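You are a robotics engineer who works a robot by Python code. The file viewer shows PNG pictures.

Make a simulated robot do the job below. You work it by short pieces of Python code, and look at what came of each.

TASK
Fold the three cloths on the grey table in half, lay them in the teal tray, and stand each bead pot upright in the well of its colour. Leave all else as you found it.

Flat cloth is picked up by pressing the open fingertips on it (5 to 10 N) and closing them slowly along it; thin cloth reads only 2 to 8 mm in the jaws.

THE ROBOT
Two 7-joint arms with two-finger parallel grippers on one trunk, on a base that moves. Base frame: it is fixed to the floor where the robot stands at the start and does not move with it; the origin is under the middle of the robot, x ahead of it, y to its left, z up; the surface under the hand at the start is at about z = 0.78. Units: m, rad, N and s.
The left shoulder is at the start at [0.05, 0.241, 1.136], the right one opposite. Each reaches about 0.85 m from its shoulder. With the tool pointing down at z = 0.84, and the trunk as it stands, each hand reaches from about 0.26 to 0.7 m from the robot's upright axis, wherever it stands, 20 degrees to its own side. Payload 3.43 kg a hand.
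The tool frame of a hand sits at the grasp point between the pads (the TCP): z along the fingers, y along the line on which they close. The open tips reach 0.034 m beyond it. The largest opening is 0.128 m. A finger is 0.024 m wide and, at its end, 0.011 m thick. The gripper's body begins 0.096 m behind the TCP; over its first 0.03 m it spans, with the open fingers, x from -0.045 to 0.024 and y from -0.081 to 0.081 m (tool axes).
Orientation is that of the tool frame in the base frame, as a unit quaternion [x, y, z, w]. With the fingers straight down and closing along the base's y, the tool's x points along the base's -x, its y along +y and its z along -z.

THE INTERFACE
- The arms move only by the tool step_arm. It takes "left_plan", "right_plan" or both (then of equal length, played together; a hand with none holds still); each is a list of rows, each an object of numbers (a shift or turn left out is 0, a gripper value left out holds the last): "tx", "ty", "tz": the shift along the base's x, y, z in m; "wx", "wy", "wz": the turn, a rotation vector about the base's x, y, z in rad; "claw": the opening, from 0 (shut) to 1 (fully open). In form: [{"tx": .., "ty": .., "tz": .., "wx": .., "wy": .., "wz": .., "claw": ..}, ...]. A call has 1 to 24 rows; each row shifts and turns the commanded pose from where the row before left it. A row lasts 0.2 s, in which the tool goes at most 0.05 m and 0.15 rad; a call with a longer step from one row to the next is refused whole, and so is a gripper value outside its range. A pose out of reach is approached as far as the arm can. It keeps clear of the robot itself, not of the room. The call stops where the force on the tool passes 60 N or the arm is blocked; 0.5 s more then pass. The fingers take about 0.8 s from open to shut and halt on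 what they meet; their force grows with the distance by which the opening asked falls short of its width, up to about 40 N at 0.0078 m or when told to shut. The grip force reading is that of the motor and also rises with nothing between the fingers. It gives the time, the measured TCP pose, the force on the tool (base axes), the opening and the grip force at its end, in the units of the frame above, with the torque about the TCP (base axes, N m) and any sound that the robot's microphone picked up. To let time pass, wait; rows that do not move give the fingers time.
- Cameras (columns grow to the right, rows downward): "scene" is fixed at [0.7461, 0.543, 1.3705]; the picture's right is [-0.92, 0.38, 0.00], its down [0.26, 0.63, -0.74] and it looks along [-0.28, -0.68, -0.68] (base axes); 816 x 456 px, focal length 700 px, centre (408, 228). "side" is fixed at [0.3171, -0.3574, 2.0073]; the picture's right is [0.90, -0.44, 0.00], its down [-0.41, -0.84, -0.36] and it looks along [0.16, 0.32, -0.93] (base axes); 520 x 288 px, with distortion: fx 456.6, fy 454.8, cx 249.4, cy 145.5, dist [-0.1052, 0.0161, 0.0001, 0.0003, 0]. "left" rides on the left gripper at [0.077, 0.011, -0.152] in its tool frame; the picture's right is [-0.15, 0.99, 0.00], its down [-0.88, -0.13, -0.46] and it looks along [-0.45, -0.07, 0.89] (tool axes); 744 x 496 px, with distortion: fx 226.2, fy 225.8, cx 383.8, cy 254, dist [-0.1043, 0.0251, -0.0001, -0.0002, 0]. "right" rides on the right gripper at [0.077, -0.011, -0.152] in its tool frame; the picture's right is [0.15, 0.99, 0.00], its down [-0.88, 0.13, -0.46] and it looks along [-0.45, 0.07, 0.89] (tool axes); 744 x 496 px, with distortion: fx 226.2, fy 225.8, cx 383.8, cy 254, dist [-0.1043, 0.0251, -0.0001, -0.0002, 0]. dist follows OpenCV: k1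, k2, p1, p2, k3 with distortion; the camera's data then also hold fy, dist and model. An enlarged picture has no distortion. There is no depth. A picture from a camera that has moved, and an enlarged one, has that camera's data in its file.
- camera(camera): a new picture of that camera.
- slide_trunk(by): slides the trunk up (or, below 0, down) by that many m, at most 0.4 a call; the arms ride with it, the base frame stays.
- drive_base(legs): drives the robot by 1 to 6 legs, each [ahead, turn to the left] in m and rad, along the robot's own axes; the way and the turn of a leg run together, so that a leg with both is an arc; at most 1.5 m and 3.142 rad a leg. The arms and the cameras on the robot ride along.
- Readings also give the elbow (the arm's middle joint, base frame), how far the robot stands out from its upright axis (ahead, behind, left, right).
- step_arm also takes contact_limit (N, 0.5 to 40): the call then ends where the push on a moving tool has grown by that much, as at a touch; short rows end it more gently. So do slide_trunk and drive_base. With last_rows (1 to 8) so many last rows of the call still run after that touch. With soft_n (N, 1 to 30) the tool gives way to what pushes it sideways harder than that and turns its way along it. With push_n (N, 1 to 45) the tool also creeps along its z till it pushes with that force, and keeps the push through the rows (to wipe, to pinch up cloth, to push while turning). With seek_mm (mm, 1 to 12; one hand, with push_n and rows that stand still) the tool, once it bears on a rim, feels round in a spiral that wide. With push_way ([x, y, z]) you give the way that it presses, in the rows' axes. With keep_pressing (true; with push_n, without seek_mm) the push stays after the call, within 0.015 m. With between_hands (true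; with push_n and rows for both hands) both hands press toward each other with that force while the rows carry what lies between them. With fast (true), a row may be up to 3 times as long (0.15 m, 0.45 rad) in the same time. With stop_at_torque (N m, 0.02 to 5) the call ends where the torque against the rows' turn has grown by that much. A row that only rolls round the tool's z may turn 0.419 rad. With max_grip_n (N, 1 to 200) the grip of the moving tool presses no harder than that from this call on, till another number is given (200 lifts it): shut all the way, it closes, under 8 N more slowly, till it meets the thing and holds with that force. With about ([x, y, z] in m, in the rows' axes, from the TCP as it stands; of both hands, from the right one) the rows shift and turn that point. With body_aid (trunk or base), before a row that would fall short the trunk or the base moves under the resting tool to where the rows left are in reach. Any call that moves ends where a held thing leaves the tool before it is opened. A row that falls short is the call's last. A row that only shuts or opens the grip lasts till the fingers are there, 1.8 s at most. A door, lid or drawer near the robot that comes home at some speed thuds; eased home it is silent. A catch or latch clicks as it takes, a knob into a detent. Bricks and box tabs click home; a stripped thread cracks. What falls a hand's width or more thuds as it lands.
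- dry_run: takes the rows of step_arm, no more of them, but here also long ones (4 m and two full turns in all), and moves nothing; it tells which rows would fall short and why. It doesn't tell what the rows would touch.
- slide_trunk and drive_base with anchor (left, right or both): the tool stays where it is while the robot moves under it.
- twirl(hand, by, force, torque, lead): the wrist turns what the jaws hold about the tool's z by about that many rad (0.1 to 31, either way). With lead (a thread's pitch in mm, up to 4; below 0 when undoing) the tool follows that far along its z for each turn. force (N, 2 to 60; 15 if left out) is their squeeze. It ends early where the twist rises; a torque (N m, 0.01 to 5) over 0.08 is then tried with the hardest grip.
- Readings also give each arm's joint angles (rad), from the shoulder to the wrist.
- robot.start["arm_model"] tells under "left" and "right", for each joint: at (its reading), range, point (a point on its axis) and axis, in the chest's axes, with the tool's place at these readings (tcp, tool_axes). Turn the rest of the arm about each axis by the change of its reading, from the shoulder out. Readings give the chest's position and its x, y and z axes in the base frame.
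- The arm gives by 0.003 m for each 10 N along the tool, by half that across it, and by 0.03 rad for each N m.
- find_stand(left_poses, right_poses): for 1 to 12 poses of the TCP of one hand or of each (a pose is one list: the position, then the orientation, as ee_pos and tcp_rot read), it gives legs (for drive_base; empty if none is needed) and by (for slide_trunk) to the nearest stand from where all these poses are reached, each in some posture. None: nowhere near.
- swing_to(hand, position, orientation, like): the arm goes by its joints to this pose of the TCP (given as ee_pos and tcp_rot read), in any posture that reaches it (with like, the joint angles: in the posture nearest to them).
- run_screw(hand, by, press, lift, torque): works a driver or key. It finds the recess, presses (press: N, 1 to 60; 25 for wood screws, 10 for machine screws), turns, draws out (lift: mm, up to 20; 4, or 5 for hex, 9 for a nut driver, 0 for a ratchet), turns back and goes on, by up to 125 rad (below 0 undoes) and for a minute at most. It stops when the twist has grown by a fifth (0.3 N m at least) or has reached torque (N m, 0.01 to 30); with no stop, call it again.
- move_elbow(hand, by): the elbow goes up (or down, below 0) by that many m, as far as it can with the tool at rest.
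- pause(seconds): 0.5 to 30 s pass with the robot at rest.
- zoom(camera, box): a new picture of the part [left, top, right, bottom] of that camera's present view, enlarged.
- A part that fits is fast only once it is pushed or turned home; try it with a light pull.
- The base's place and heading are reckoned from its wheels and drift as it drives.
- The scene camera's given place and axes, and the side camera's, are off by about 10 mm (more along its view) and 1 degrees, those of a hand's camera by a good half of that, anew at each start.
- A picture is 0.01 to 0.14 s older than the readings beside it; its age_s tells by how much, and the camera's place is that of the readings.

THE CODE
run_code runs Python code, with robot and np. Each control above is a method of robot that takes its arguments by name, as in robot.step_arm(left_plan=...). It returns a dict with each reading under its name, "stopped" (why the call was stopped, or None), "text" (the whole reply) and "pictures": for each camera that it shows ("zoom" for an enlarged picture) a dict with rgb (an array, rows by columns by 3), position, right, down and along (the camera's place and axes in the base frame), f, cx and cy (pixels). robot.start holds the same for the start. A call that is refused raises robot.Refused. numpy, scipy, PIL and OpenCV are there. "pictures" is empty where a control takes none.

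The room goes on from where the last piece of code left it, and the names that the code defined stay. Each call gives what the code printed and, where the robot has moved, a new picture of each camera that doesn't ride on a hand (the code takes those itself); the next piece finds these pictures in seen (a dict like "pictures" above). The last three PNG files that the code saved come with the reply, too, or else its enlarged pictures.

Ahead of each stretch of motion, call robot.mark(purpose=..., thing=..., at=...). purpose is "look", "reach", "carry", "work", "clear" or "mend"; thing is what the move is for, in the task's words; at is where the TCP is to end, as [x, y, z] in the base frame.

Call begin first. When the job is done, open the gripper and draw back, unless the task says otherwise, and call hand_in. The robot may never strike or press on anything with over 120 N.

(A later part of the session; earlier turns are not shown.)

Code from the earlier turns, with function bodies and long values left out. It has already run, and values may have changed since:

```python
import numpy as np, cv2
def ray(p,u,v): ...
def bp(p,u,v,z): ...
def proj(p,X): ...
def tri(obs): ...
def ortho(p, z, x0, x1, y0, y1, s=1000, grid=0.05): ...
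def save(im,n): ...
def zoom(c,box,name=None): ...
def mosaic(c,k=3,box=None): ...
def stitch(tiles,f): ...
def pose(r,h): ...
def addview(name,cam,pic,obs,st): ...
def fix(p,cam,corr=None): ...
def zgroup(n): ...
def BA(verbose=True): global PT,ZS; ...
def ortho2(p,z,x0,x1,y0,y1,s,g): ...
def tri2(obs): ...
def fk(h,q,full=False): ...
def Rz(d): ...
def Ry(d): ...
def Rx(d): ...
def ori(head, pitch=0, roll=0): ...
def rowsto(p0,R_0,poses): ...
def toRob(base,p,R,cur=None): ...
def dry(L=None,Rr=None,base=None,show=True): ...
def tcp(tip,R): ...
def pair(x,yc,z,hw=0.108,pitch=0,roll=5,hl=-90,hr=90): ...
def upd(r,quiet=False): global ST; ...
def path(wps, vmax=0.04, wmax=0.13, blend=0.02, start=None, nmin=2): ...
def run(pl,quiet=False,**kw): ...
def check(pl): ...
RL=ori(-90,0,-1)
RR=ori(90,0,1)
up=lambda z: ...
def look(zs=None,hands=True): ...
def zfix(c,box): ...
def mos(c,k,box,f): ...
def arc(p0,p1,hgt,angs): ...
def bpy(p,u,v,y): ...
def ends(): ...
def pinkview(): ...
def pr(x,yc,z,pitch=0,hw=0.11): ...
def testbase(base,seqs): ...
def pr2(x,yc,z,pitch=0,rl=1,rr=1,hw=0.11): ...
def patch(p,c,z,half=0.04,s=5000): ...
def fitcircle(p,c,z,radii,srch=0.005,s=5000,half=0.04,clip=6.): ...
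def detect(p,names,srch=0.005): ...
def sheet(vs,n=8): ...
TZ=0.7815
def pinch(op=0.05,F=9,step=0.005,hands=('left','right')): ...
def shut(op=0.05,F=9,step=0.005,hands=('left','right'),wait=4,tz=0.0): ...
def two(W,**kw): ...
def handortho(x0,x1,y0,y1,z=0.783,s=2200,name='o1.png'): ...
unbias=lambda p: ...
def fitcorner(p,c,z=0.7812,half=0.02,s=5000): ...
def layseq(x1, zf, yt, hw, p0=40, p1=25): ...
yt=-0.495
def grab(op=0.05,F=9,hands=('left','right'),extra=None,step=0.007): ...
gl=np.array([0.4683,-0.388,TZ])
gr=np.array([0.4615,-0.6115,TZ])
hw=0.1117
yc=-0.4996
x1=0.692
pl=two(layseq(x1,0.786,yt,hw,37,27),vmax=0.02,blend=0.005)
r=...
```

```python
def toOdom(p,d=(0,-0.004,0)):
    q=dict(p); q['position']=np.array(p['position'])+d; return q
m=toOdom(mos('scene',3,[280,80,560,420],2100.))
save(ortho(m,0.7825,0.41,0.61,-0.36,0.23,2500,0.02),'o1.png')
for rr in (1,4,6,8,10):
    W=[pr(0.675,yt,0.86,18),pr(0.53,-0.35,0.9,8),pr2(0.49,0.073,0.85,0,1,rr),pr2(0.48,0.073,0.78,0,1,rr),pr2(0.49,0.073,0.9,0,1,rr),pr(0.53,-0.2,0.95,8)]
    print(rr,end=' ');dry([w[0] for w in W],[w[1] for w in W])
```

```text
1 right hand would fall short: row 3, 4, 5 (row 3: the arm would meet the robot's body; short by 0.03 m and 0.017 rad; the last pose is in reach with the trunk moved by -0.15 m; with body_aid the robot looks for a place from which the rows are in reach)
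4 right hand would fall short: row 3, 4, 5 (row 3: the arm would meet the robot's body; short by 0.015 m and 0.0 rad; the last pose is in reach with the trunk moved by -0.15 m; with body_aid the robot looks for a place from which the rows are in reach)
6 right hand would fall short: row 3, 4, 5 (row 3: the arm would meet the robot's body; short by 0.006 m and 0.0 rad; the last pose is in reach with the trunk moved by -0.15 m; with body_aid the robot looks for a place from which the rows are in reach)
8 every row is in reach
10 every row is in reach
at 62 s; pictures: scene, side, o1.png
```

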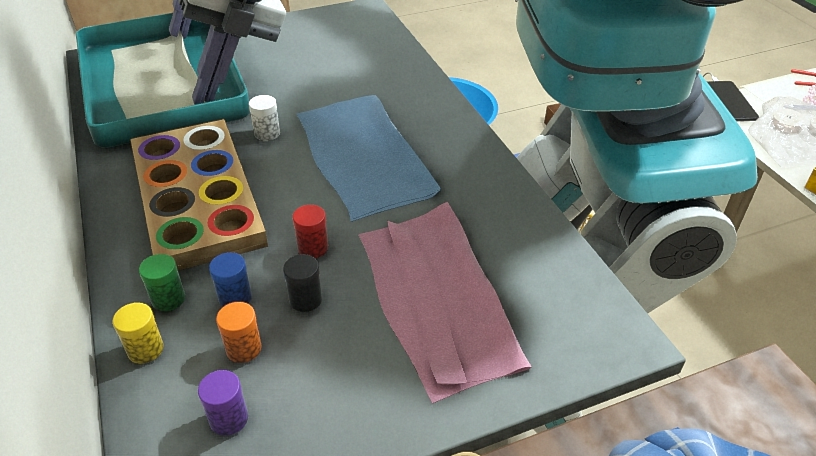

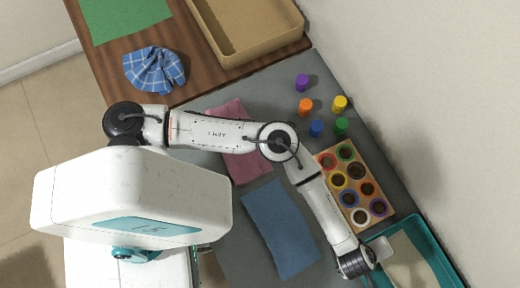

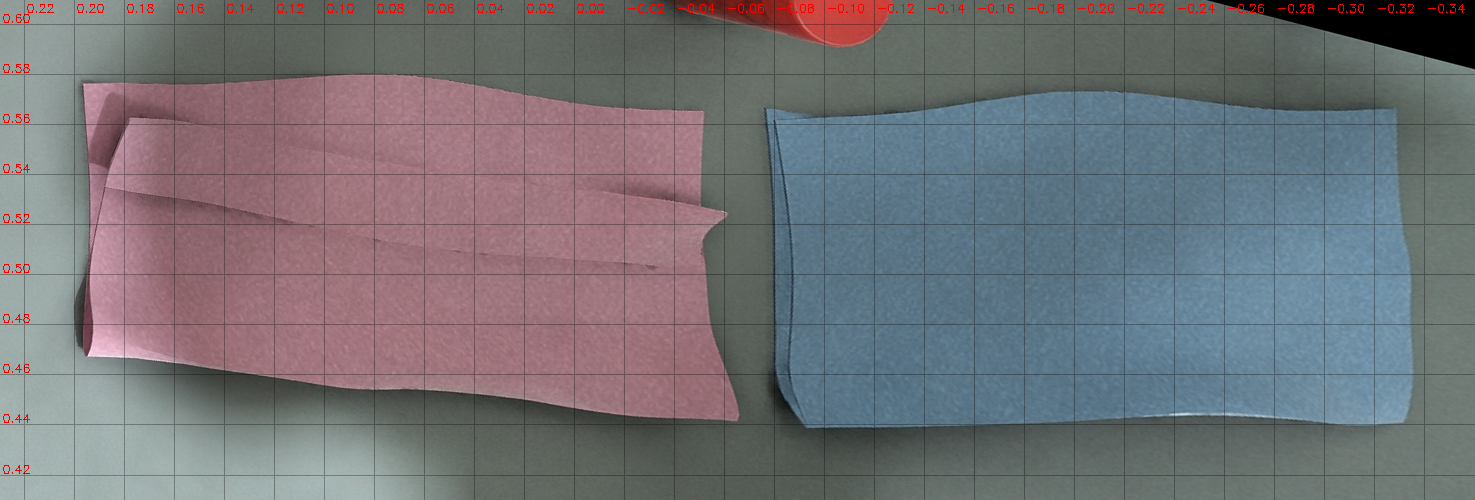

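```python
a=zoom('scene',[395,170,455,210]); b=zoom('scene',[345,85,405,125]); c=zoom('scene',[475,345,545,392]); d=zoom('scene',[400,195,470,240])
save(np.vstack([np.hstack([a['rgb'],b['rgb']]),np.hstack([c['rgb'],d['rgb']])]),'z.png')
A=fix(a,'scene'); C=fix(c,'scene'); B=fix(b,'scene'); D=fix(d,'scene')
```

```text
at 62 s; pictures: z.png
```

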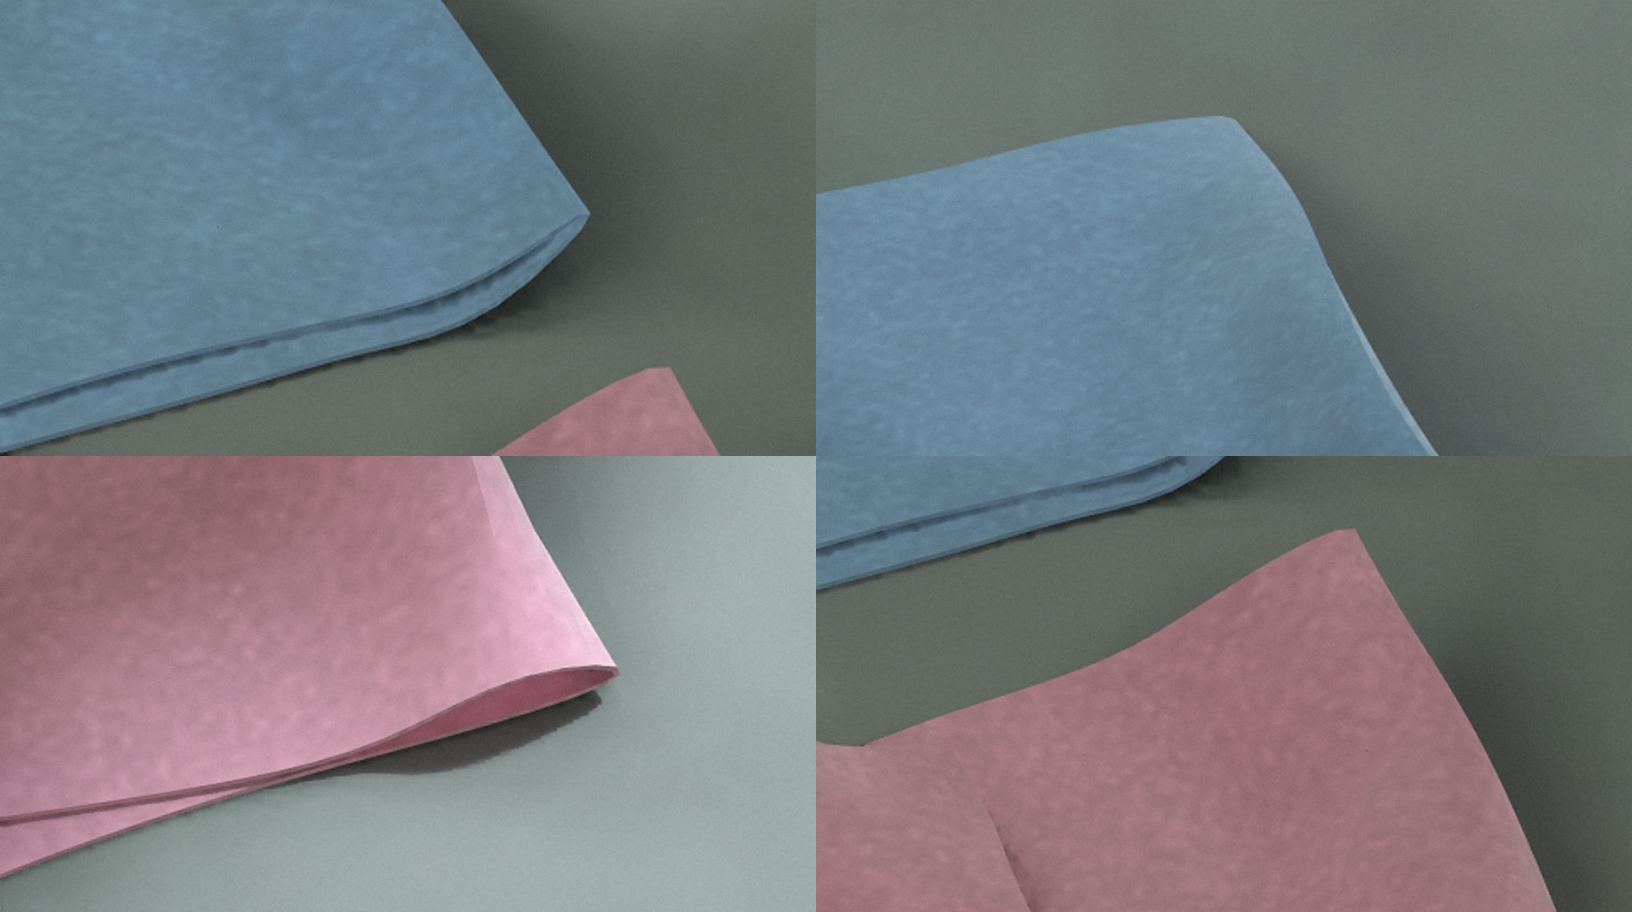

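```python
RR8=ori(90,0,8)
gl=np.array([0.4805,0.183,TZ+0.001]); gr=np.array([0.454,-0.039,TZ+0.002])
def leave(x1,zf,nxt):
    return [pr(x1-0.015,yt,zf+0.019,24,hw)+(0.018,),pr(x1-0.02,yt,zf+0.07,17,hw)+(0.02,)]+nxt
robot.mark(purpose='clear',thing='cream cloth',at=[x1-0.03,yt+hw,0.89])
r=run({h:[{'claw':0.018/0.128}] for h in ('left','right')},quiet=True)
r=run(two(leave(x1,0.786,[pr(0.63,yt+0.02,0.885,12,hw)]),vmax=0.03,blend=0.004),quiet=True); print(r['stopped'])
zoom('scene',[40,0,300,160],'z0.png')
pl=path({'left':[pr(0.53,-0.2,0.89,4)[0],(tcp(gl+[0.005,-0.02,0.07],RL),RL,0.041),(tcp(gl+up(0.02),RL),RL)],
         'right':[pr(0.53,-0.2,0.89,4)[1],(tcp(gr+[0.015,-0.025,0.07],RR8),RR8,0.03),(tcp(gr+up(0.02),RR8),RR8)]},blend=0.015)
if check(pl):
    robot.mark(purpose='reach',thing='pink cloth',at=tcp(gl,RL).round(3).tolist())
    r=run(pl)
    handortho(0.42,0.60,-0.08,0.23,0.786,2500)
    look([340,170,560,410])
```

```text
None
17 rows: every row is in reach
stopped: None t 68.2 base [0.1498, -0.1426, -0.292]
left [0.4807, 0.1832, 0.8357] F [0.8, -1.5, -0.6] open 0.041 g 0.0 q [1.595, 1.948, -1.885, 2.424, -1.789, 1.375, -0.77]
right [0.4542, -0.0427, 0.8367] F [0.6, 2.4, -1.5] open 0.0292 g 0.0 q [1.527, -0.293, -1.756, 1.567, -1.611, 1.264, -0.005]
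  * left joints allow a turn about the tool's z of : [2.269, -3.84]
  * right joints allow a turn about the tool's z of : [2.967, -2.967]
at 68 s; pictures: scene, side, o1.png, h.png, z.png
```

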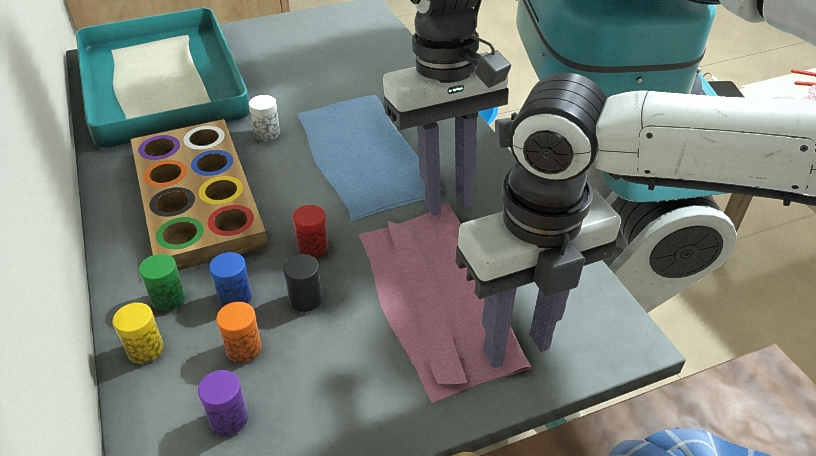

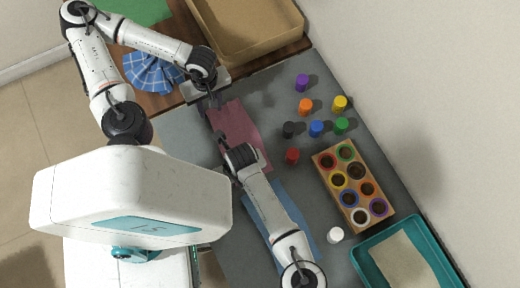

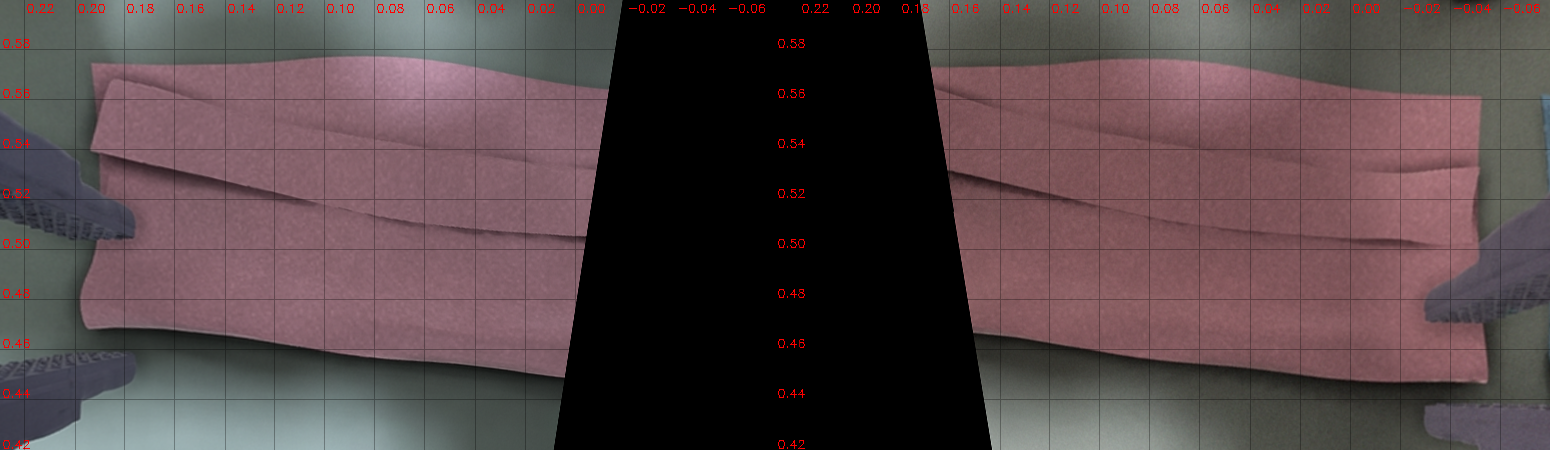

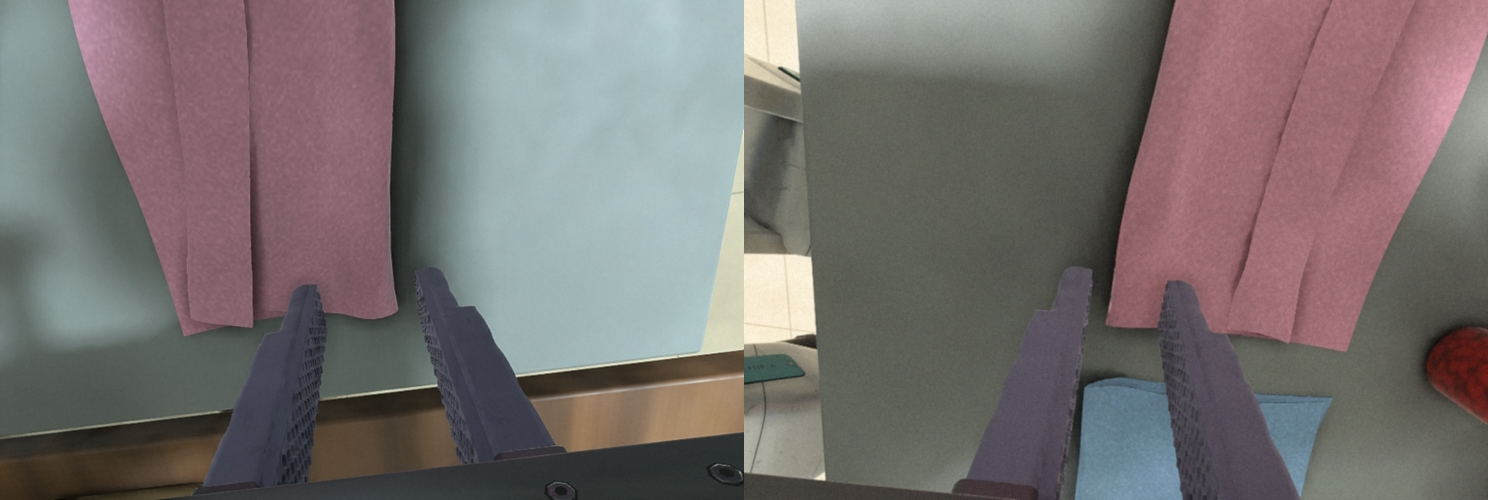

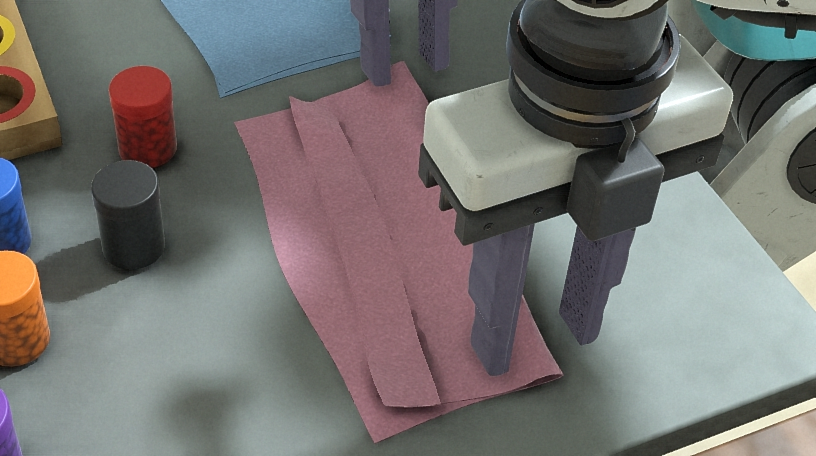

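```python
r=run(path({'left':[(tcp(gl+up(0.004),RL),RL)],'right':[(tcp(gr+up(0.004),RR8),RR8)]},vmax=0.012),quiet=True)
press=[{'tz':-0.003},{'tz':-0.002}]+[{'tz':0.0}]*3
n=8
Lr=press+[{'claw':float(0.041*(1-(i+1)/n)/0.128),'tx':-0.0155/n} for i in range(n)]+[{'claw':0.0}]*2
Rr=press+[{'claw':float(0.030*(1-(i+1)/n)/0.128),'tx':0.001/n} for i in range(n)]+[{'claw':0.0}]*2
r=run({'left':Lr,'right':Rr},push_n=7)
handortho(0.42,0.60,-0.08,0.23,0.784,2500)
look([340,170,560,410])
```

```text
stopped: None t 72.2 base [0.1498, -0.1427, -0.292]
left [0.4682, 0.1833, 0.8157] F [5.0, -2.6, 8.8] open 0.0022 g 13.7 q [1.534, 1.972, -1.939, 2.442, -1.869, 1.281, -0.771]
right [0.455, -0.0434, 0.8172] F [1.5, 2.5, 5.5] open 0.0022 g 21.1 q [1.492, -0.288, -1.794, 1.559, -1.646, 1.222, -0.009]
  * left_mean force : [5.17, -1.82, 7.83]
  * right_mean force : [0.33, 0.73, 8.0]
  * left joints allow a turn about the tool's z of : [2.269, -3.84]
  * right joints allow a turn about the tool's z of : [2.967, -2.967]
at 72 s; pictures: scene, side, o1.png, h.png, z.png
```

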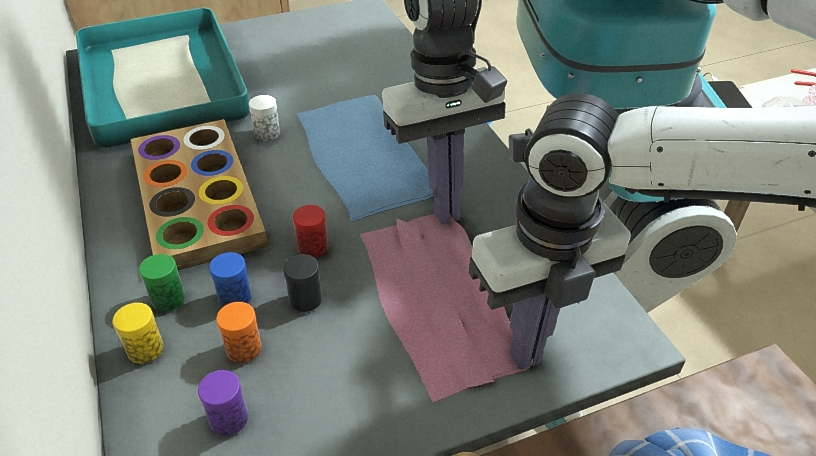

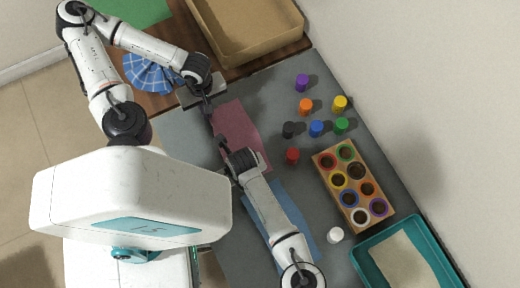

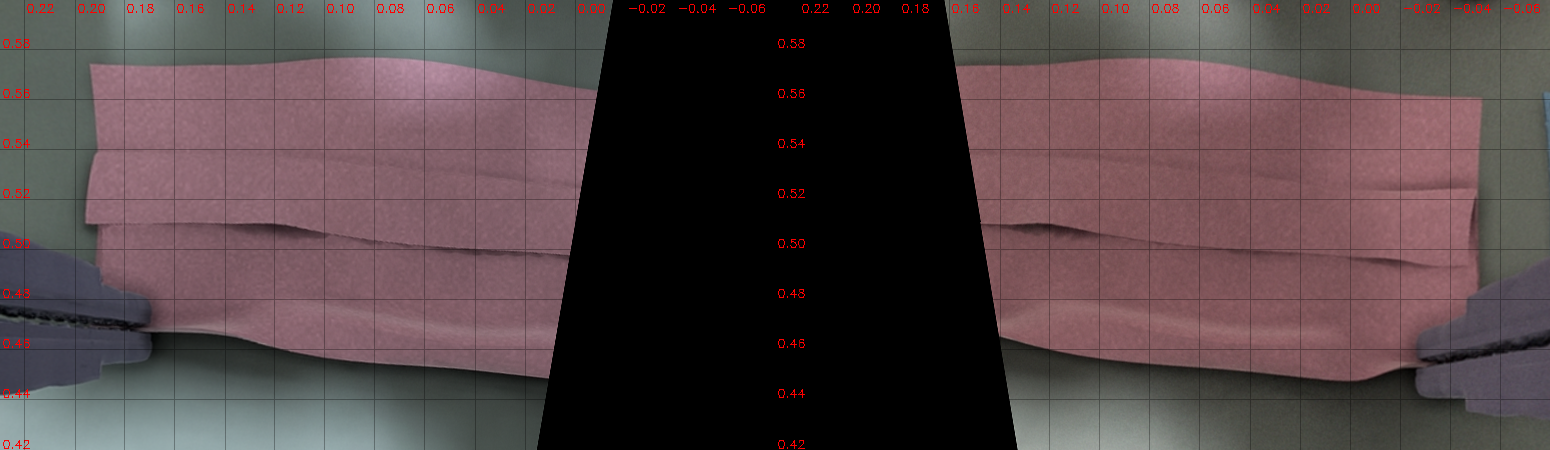

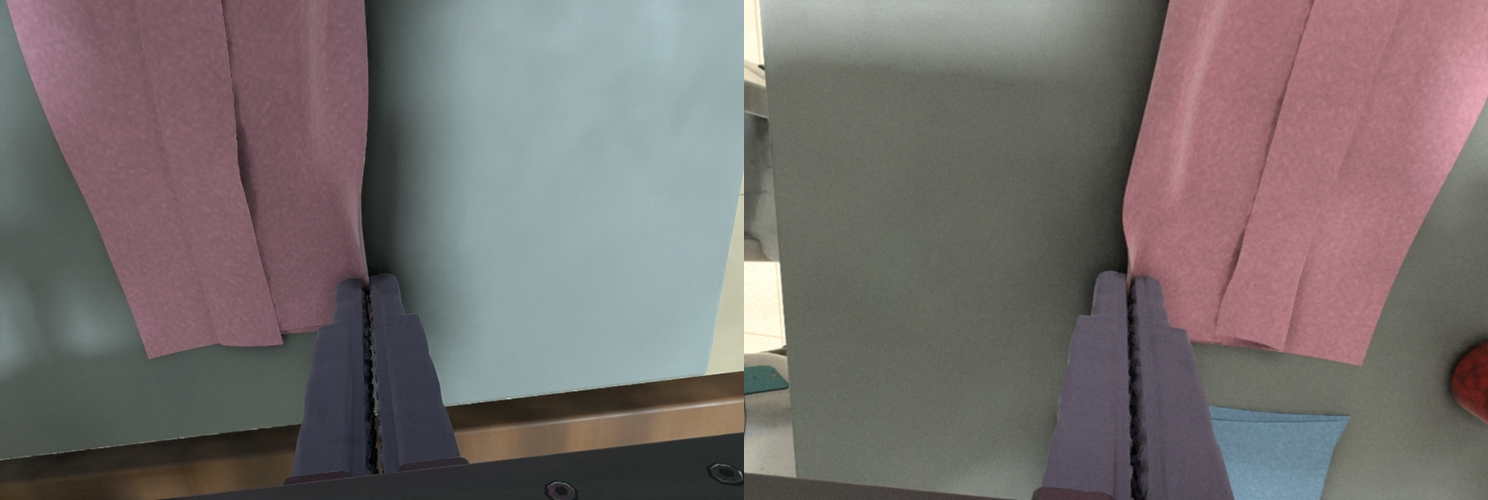

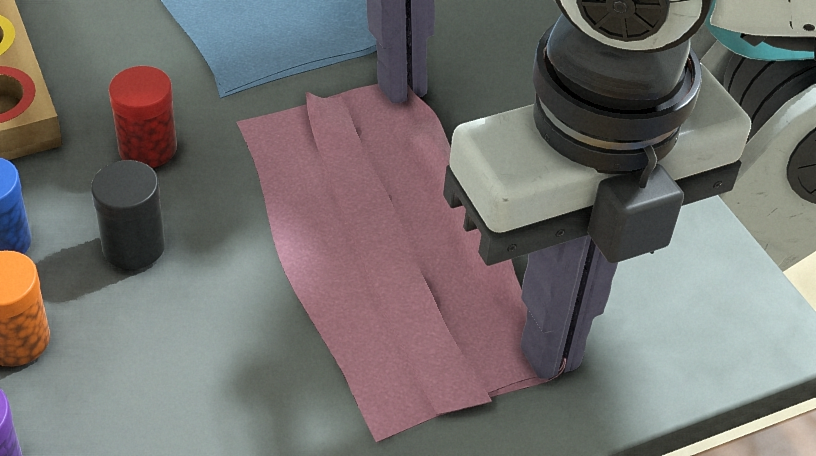

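```python
hw=0.1108; yc=0.072
robot.mark(purpose='carry',thing='pink cloth',at=[x1-0.014,yt+hw,0.83])
a_=lambda x,y,z,R:(tcp([x,y,z],R),R)
RR5=ori(90,0,5)
pl=path({'left':[a_(0.472,0.183,TZ+0.06,RL),a_(0.485,0.178,TZ+0.125,RL),a_(0.50,0.14,TZ+0.15,RL)],
         'right':[a_(0.461,-0.0387,TZ+0.06,RR8),a_(0.48,-0.0435,TZ+0.125,RR8),a_(0.50,-0.0816,TZ+0.15,RR5)]},vmax=0.028,blend=0.01)
if check(pl): r=run(pl)
look([330,130,560,400])
```

```text
8 rows: every row is in reach
stopped: None t 74.3 base [0.1498, -0.1426, -0.292]
left [0.4966, 0.1403, 0.9639] F [-0.2, 0.6, -0.4] open 0.0022 g 13.6 q [1.696, 1.744, -1.403, 2.423, -1.346, 1.775, -0.565]
right [0.4998, -0.0846, 0.9629] F [0.2, 0.7, -1.5] open 0.0022 g 20.7 q [1.737, -0.202, -1.517, 1.492, -1.395, 1.522, -0.161]
  * left joints allow a turn about the tool's z of : [2.443, -3.491]
  * right joints allow a turn about the tool's z of : [3.316, -2.793]
at 76 s; pictures: scene, side, h.png, z.png
```

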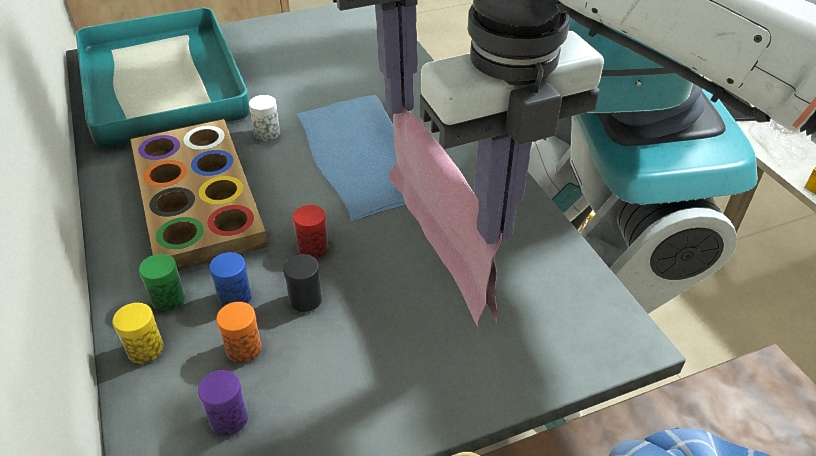

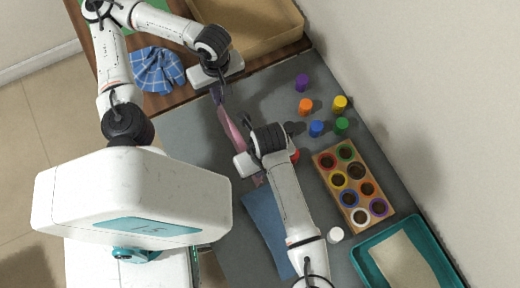

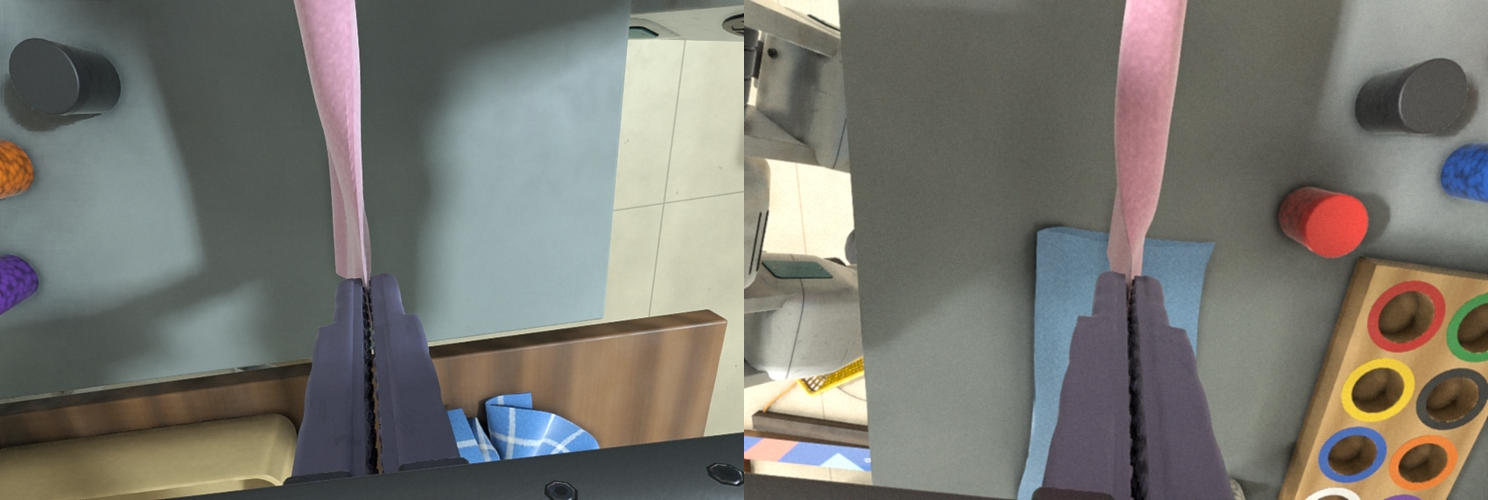

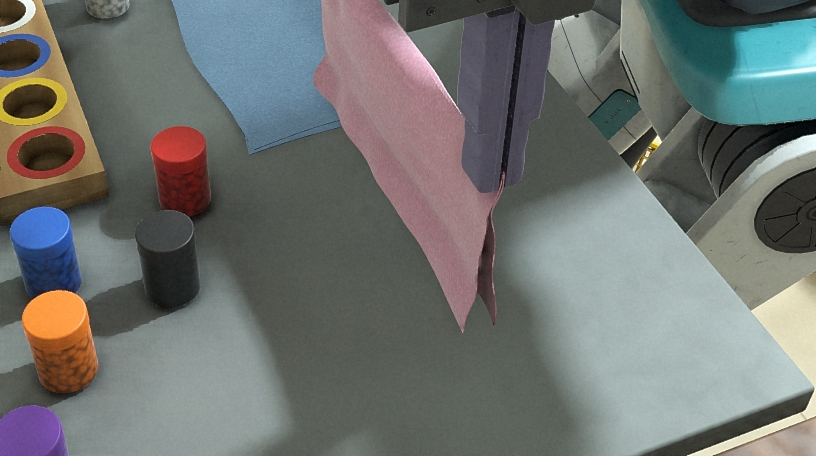

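```python
x1=0.687; zf=0.790
pl=two([pr(0.53,-0.2,0.955,6,hw),pr(0.62,-0.43,0.96,18,hw),pr(0.72,yt,0.957,29,hw),pr(x1+0.11,yt,0.925,36,hw)],vmax=0.038,blend=0.025)
if check(pl):
    r=run(pl)
    look([40,0,300,160])
```

```text
19 rows: every row is in reach
stopped: None t 80.2 base [0.1497, -0.1426, -0.292]
left [0.7774, -0.383, 0.9514] F [0.4, 0.2, -2.5] open 0.0022 g 13.3 q [1.662, -0.237, -1.768, 0.714, -1.948, 1.293, -0.239]
right [0.777, -0.6068, 0.9513] F [-2.6, 0.4, 0.6] open 0.0022 g 21.0 q [1.525, 0.576, -1.452, 0.951, -1.686, 1.0, -1.499]
  * left joints allow a turn about the tool's z of : [2.793, -3.316]
  * right joints allow a turn about the tool's z of : [4.538, -1.396]
at 82 s; pictures: scene, side, h.png, z.png
```

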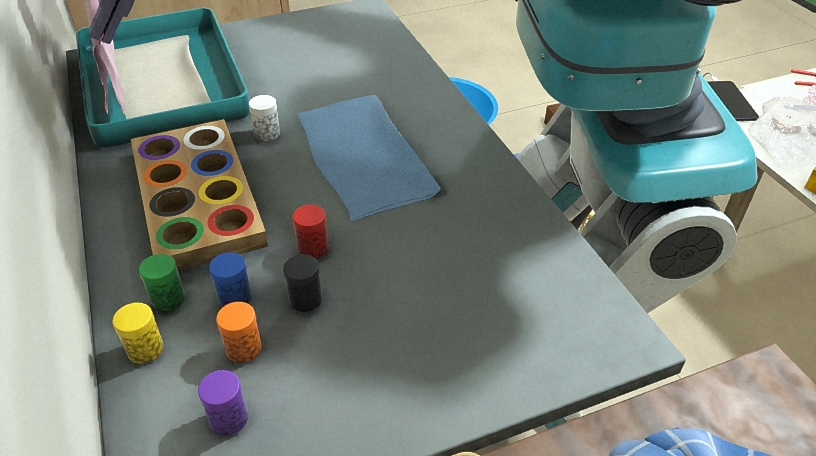

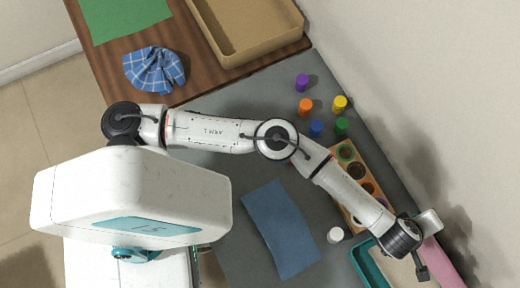

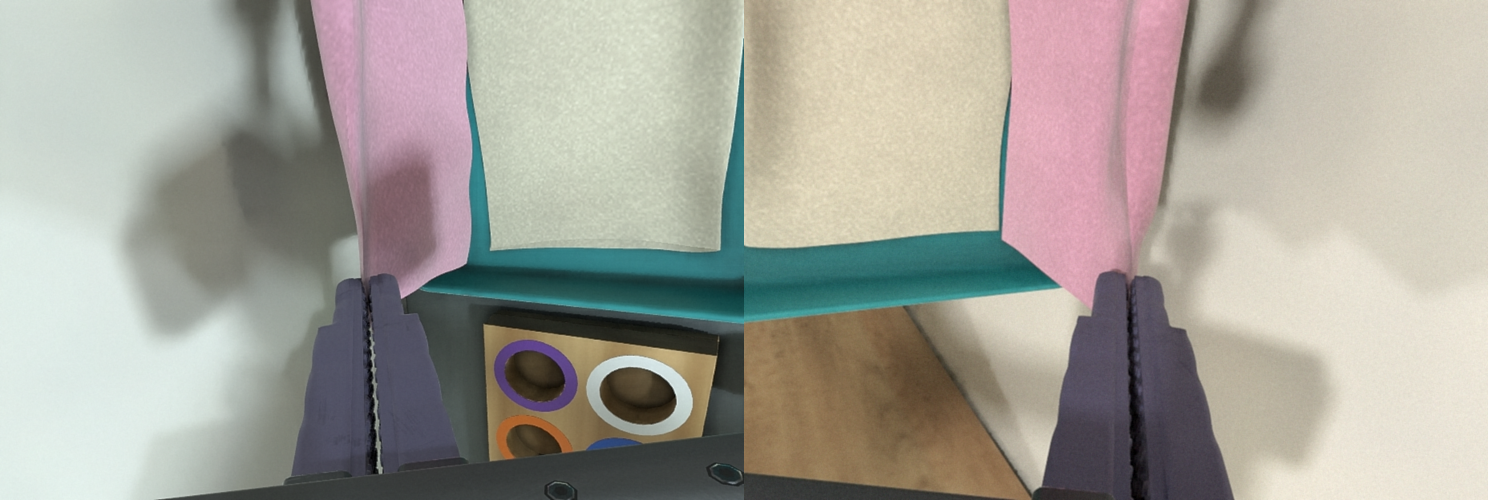

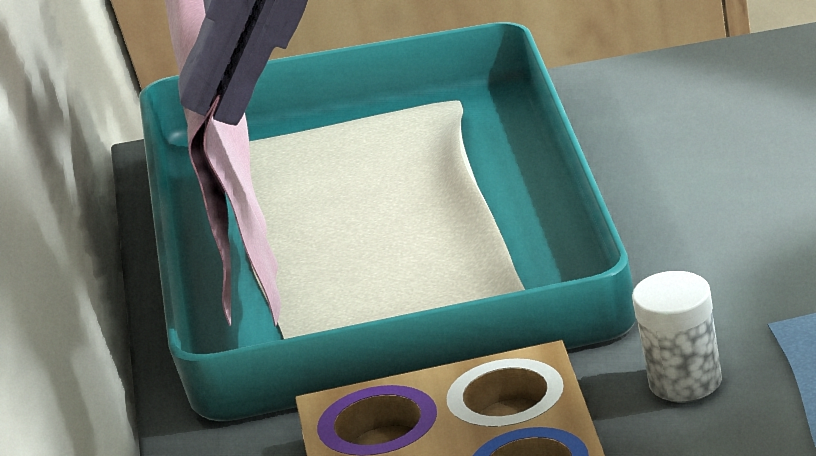

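```python
pl=two(layseq(x1,zf,yt,hw,36,26),vmax=0.02,blend=0.005)
if check(pl): r=run(pl)
look([40,0,300,160])
handortho(0.62,0.86,-0.66,-0.33,0.79,2000)
```

```text
10 rows: every row is in reach
stopped: None t 84.0 base [0.1498, -0.1426, -0.292]
left [0.6718, -0.3838, 0.833] F [1.9, -1.3, -1.4] open 0.0022 g 13.8 q [1.504, -0.199, -1.826, 1.009, -1.967, 1.316, 0.047]
right [0.672, -0.6065, 0.8339] F [-1.6, 2.4, 0.2] open 0.0022 g 20.8 q [1.379, 0.819, -1.566, 1.328, -1.763, 0.956, -1.318]
  * left joints allow a turn about the tool's z of : [2.967, -3.142]
  * right joints allow a turn about the tool's z of : [4.363, -1.571]
at 84 s; pictures: scene, side, h.png, z.png, o1.png
```

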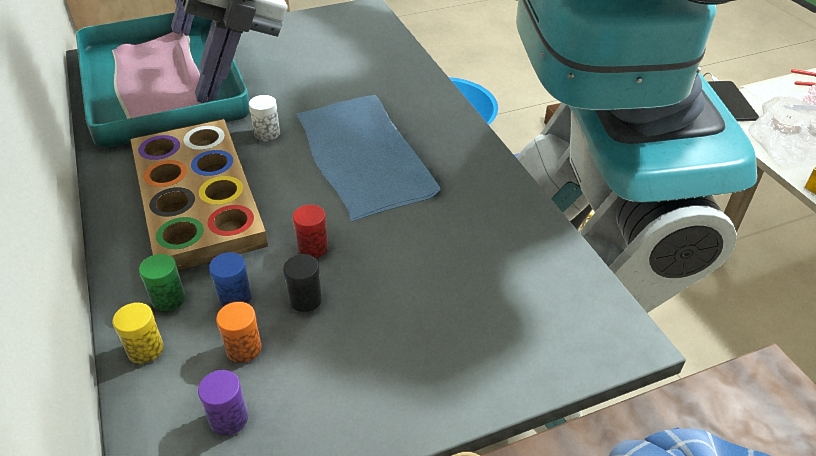

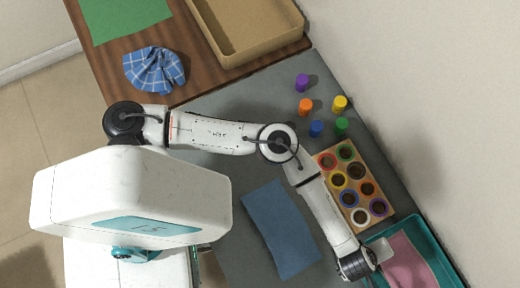

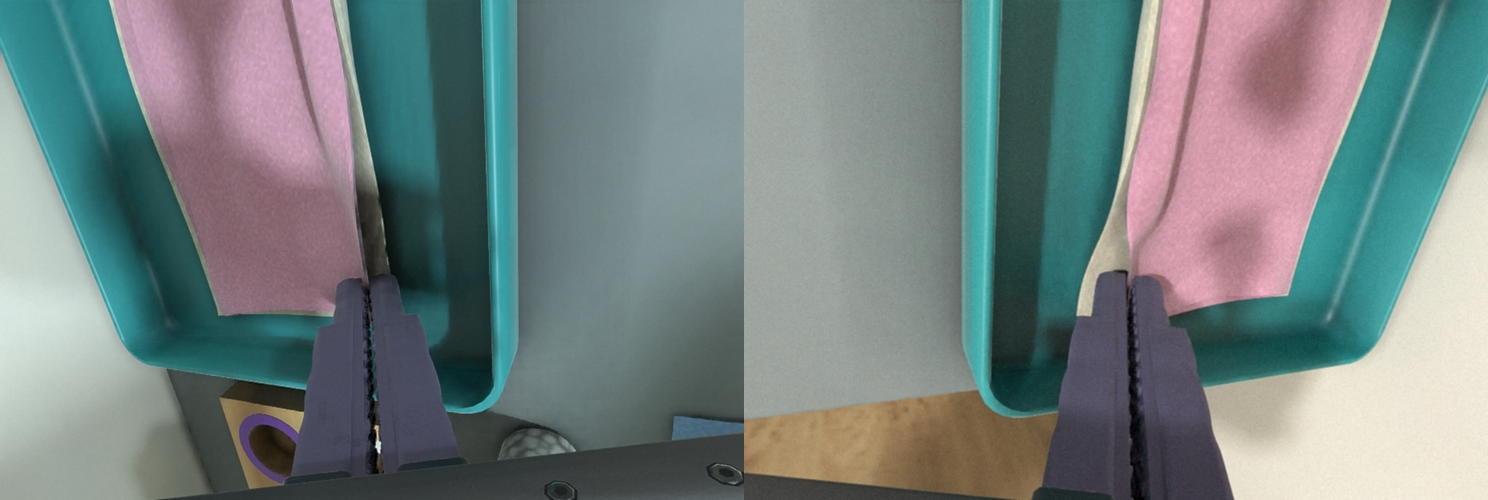

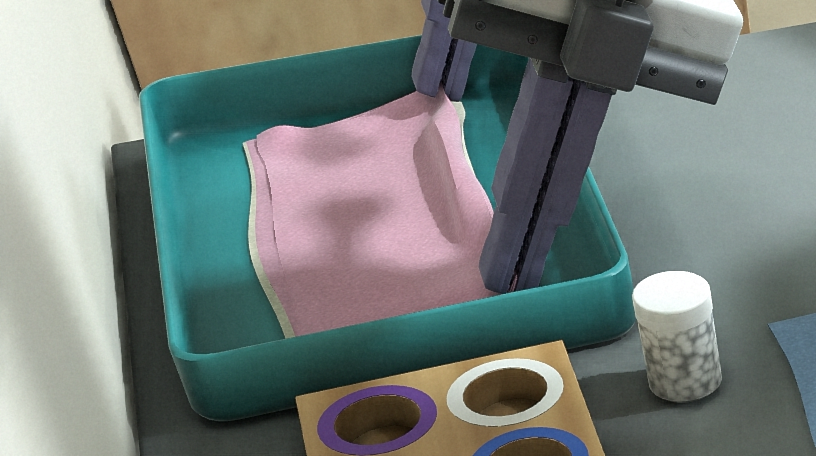

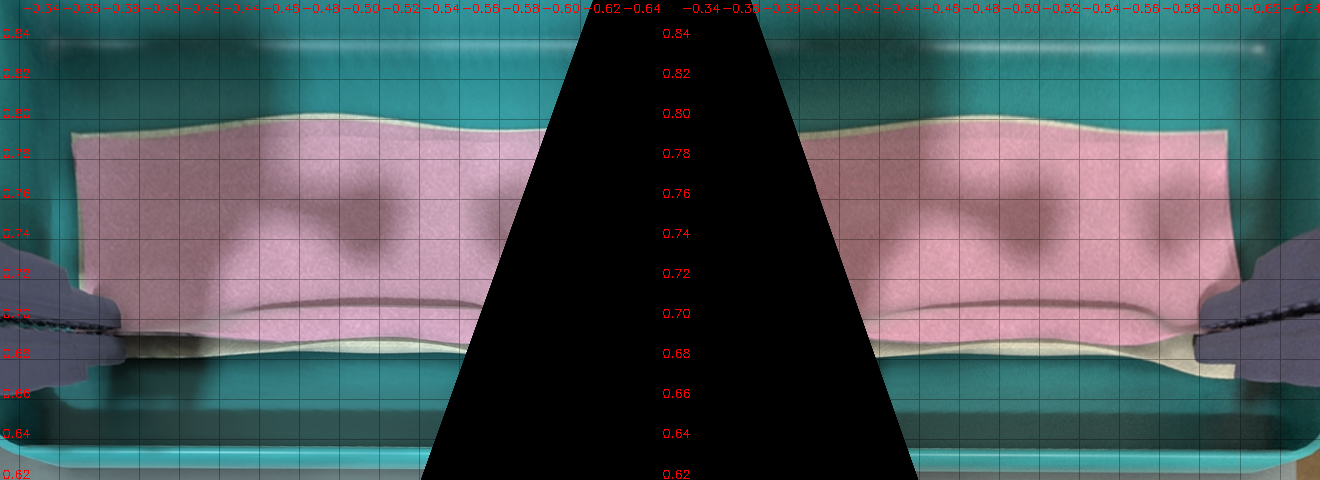

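```python
gl=np.array([0.448,-0.0964,TZ+0.001]); gr=np.array([0.448,-0.3206,TZ+0.001])
def leave(x1,zf,nxt):
    return [pr(x1-0.012,yt,zf+0.019,23,hw)+(0.018,),pr(x1-0.016,yt,zf+0.07,17,hw)+(0.02,)]+nxt
W=[pr(0.63,yt+0.02,0.885,12,hw),pr(0.47,-0.235,0.86,2,0.112),pr(0.448,-0.2085,0.80,0,0.112),pr(0.448,-0.2085,0.781,0,0.112),pr(0.47,-0.21,0.9,0,0.112)]
t=dry([w[0] for w in W],[w[1] for w in W])['text']
if t.startswith('every'):
    robot.mark(purpose='clear',thing='pink cloth',at=[x1-0.03,yt+hw,0.89])
    r=run({h:[{'claw':0.018/0.128}] for h in ('left','right')},quiet=True)
    r=run(two(leave(x1,zf,[pr(0.63,yt+0.02,0.885,12,hw)]),vmax=0.03,blend=0.004),quiet=True); print(r['stopped'])
    pl=two([pr(0.47,-0.235,0.86,2,0.112)+(0.028,),pr(0.448,-0.2085,TZ+0.022,0,0.112)],blend=0.015)
    if check(pl):
        robot.mark(purpose='reach',thing='blue cloth',at=tcp(gl,RL).round(3).tolist())
        r=run(pl)
        handortho(0.41,0.59,-0.36,-0.05,0.79,2500)
        look([40,0,300,160])
```

```text
every row is in reach
None
11 rows: every row is in reach
stopped: None t 89.2 base [0.1498, -0.1426, -0.292]
left [0.4474, -0.0959, 0.8368] F [0.1, 0.4, 0.4] open 0.0283 g 0.0 q [1.464, 0.733, -1.749, 2.421, -1.826, 1.456, 0.433]
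right [0.4475, -0.3202, 0.8371] F [0.2, 1.2, -0.3] open 0.0292 g 0.1 q [1.48, 0.538, -1.705, 2.11, -1.728, 1.443, -0.283]
  * left joints allow a turn about the tool's z of : [3.491, -2.618]
  * right joints allow a turn about the tool's z of : [3.316, -2.618]
at 89 s; pictures: scene, side, o1.png, h.png, z.png
```

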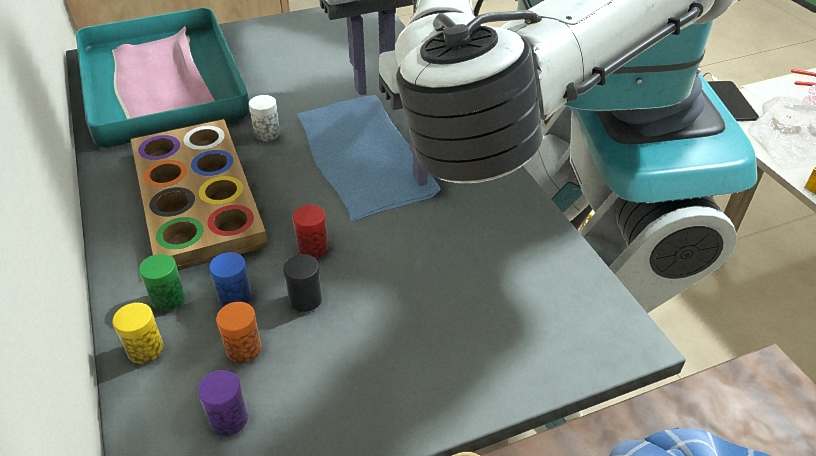

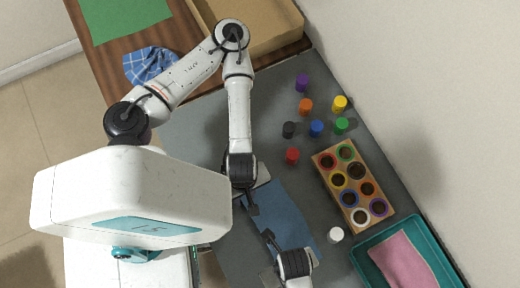

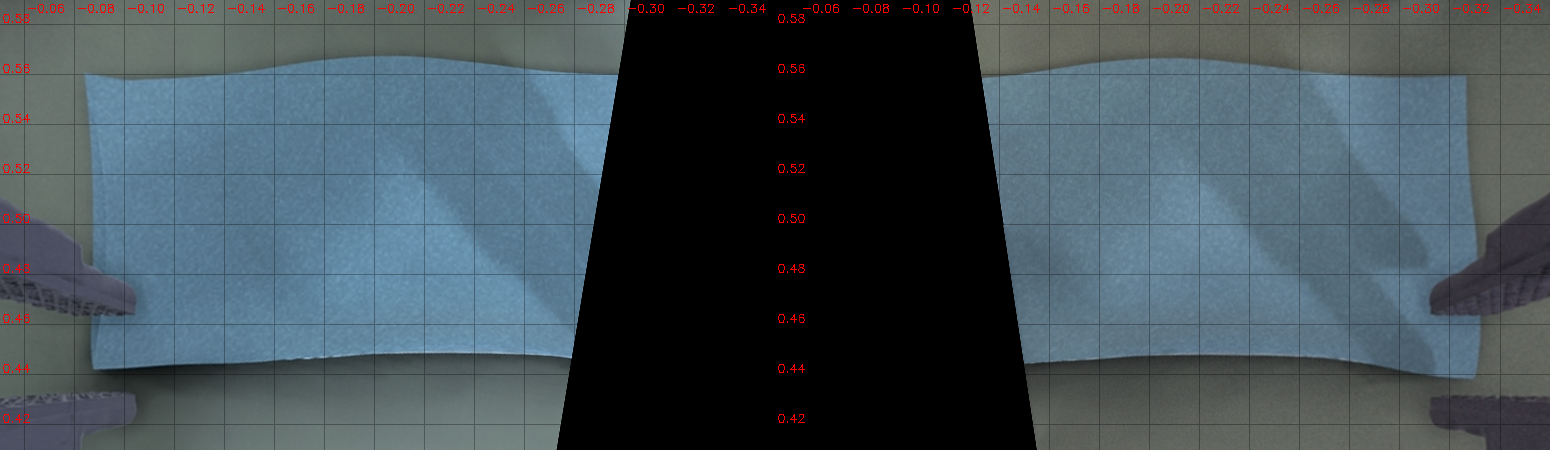

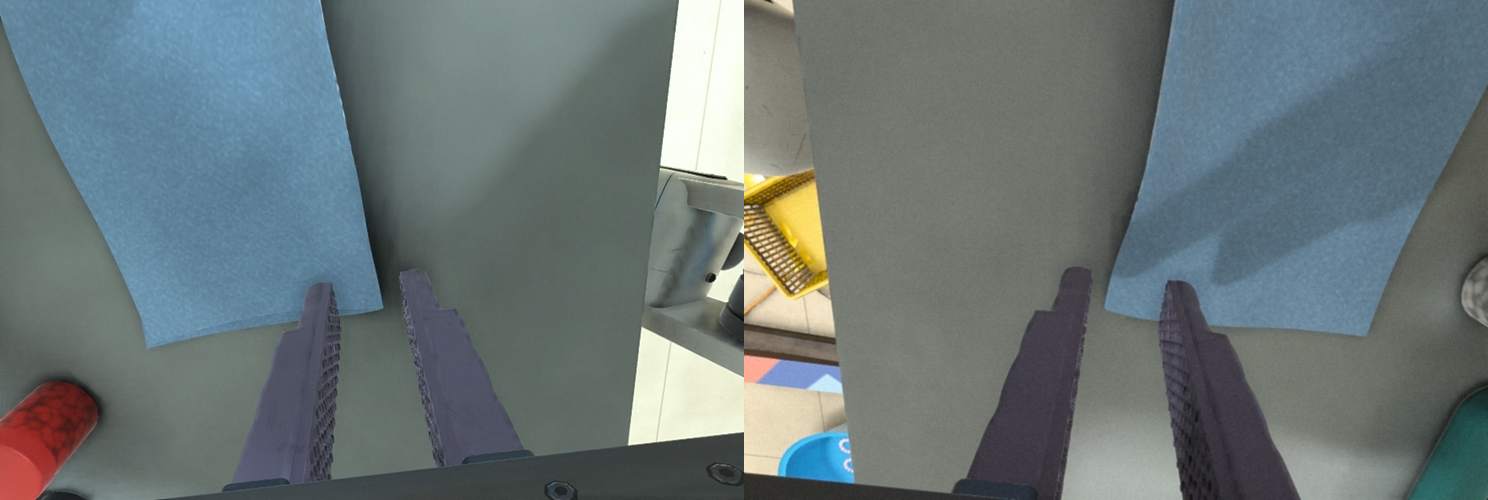

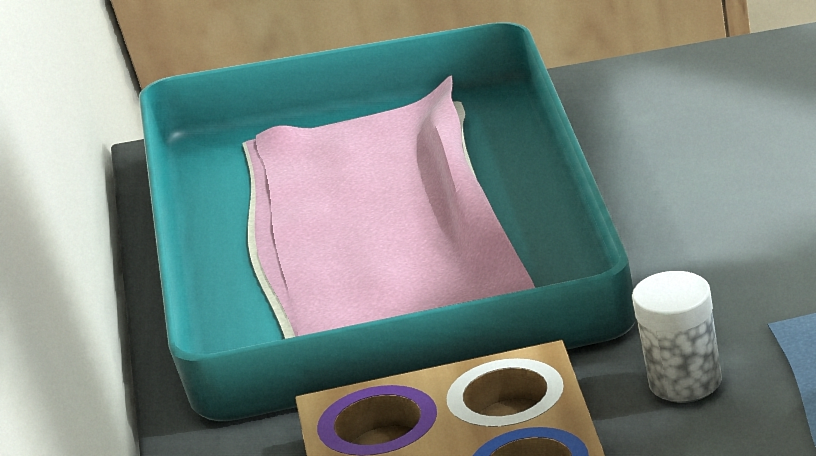

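```python
gl=np.array([0.448,-0.0975,TZ+0.001]); gr=np.array([0.446,-0.3205,TZ+0.001])
r=run(path({'left':[(tcp(gl+up(0.004),RL),RL)],'right':[(tcp(gr+up(0.004),RR),RR)]},vmax=0.012),quiet=True)
n=7
rows=press+[{'claw':float(0.028*(1-(i+1)/n)/0.128),'tx':0.013/n} for i in range(n)]+[{'claw':0.0}]*2
r=run({'left':rows,'right':rows},push_n=7)
handortho(0.41,0.59,-0.36,-0.05,0.784,2500)
look([270,60,540,240])
```

```text
stopped: None t 93.4 base [0.1498, -0.1426, -0.292]
left [0.4598, -0.0978, 0.8159] F [-4.4, -0.2, 6.0] open 0.0 g 11.0 q [1.421, 0.742, -1.775, 2.351, -1.866, 1.415, 0.367]
right [0.4566, -0.3202, 0.8165] F [-5.0, 1.6, 7.7] open 0.0074 g 20.8 q [1.44, 0.52, -1.726, 2.044, -1.756, 1.414, -0.326]
  * left_mean force : [-4.71, -0.34, 7.24]
  * right_mean force : [-5.12, 1.63, 8.03]
  * left joints allow a turn about the tool's z of : [3.491, -2.793]
  * right joints allow a turn about the tool's z of : [3.491, -2.618]
at 93 s; pictures: scene, side, o1.png, h.png, z.png
```

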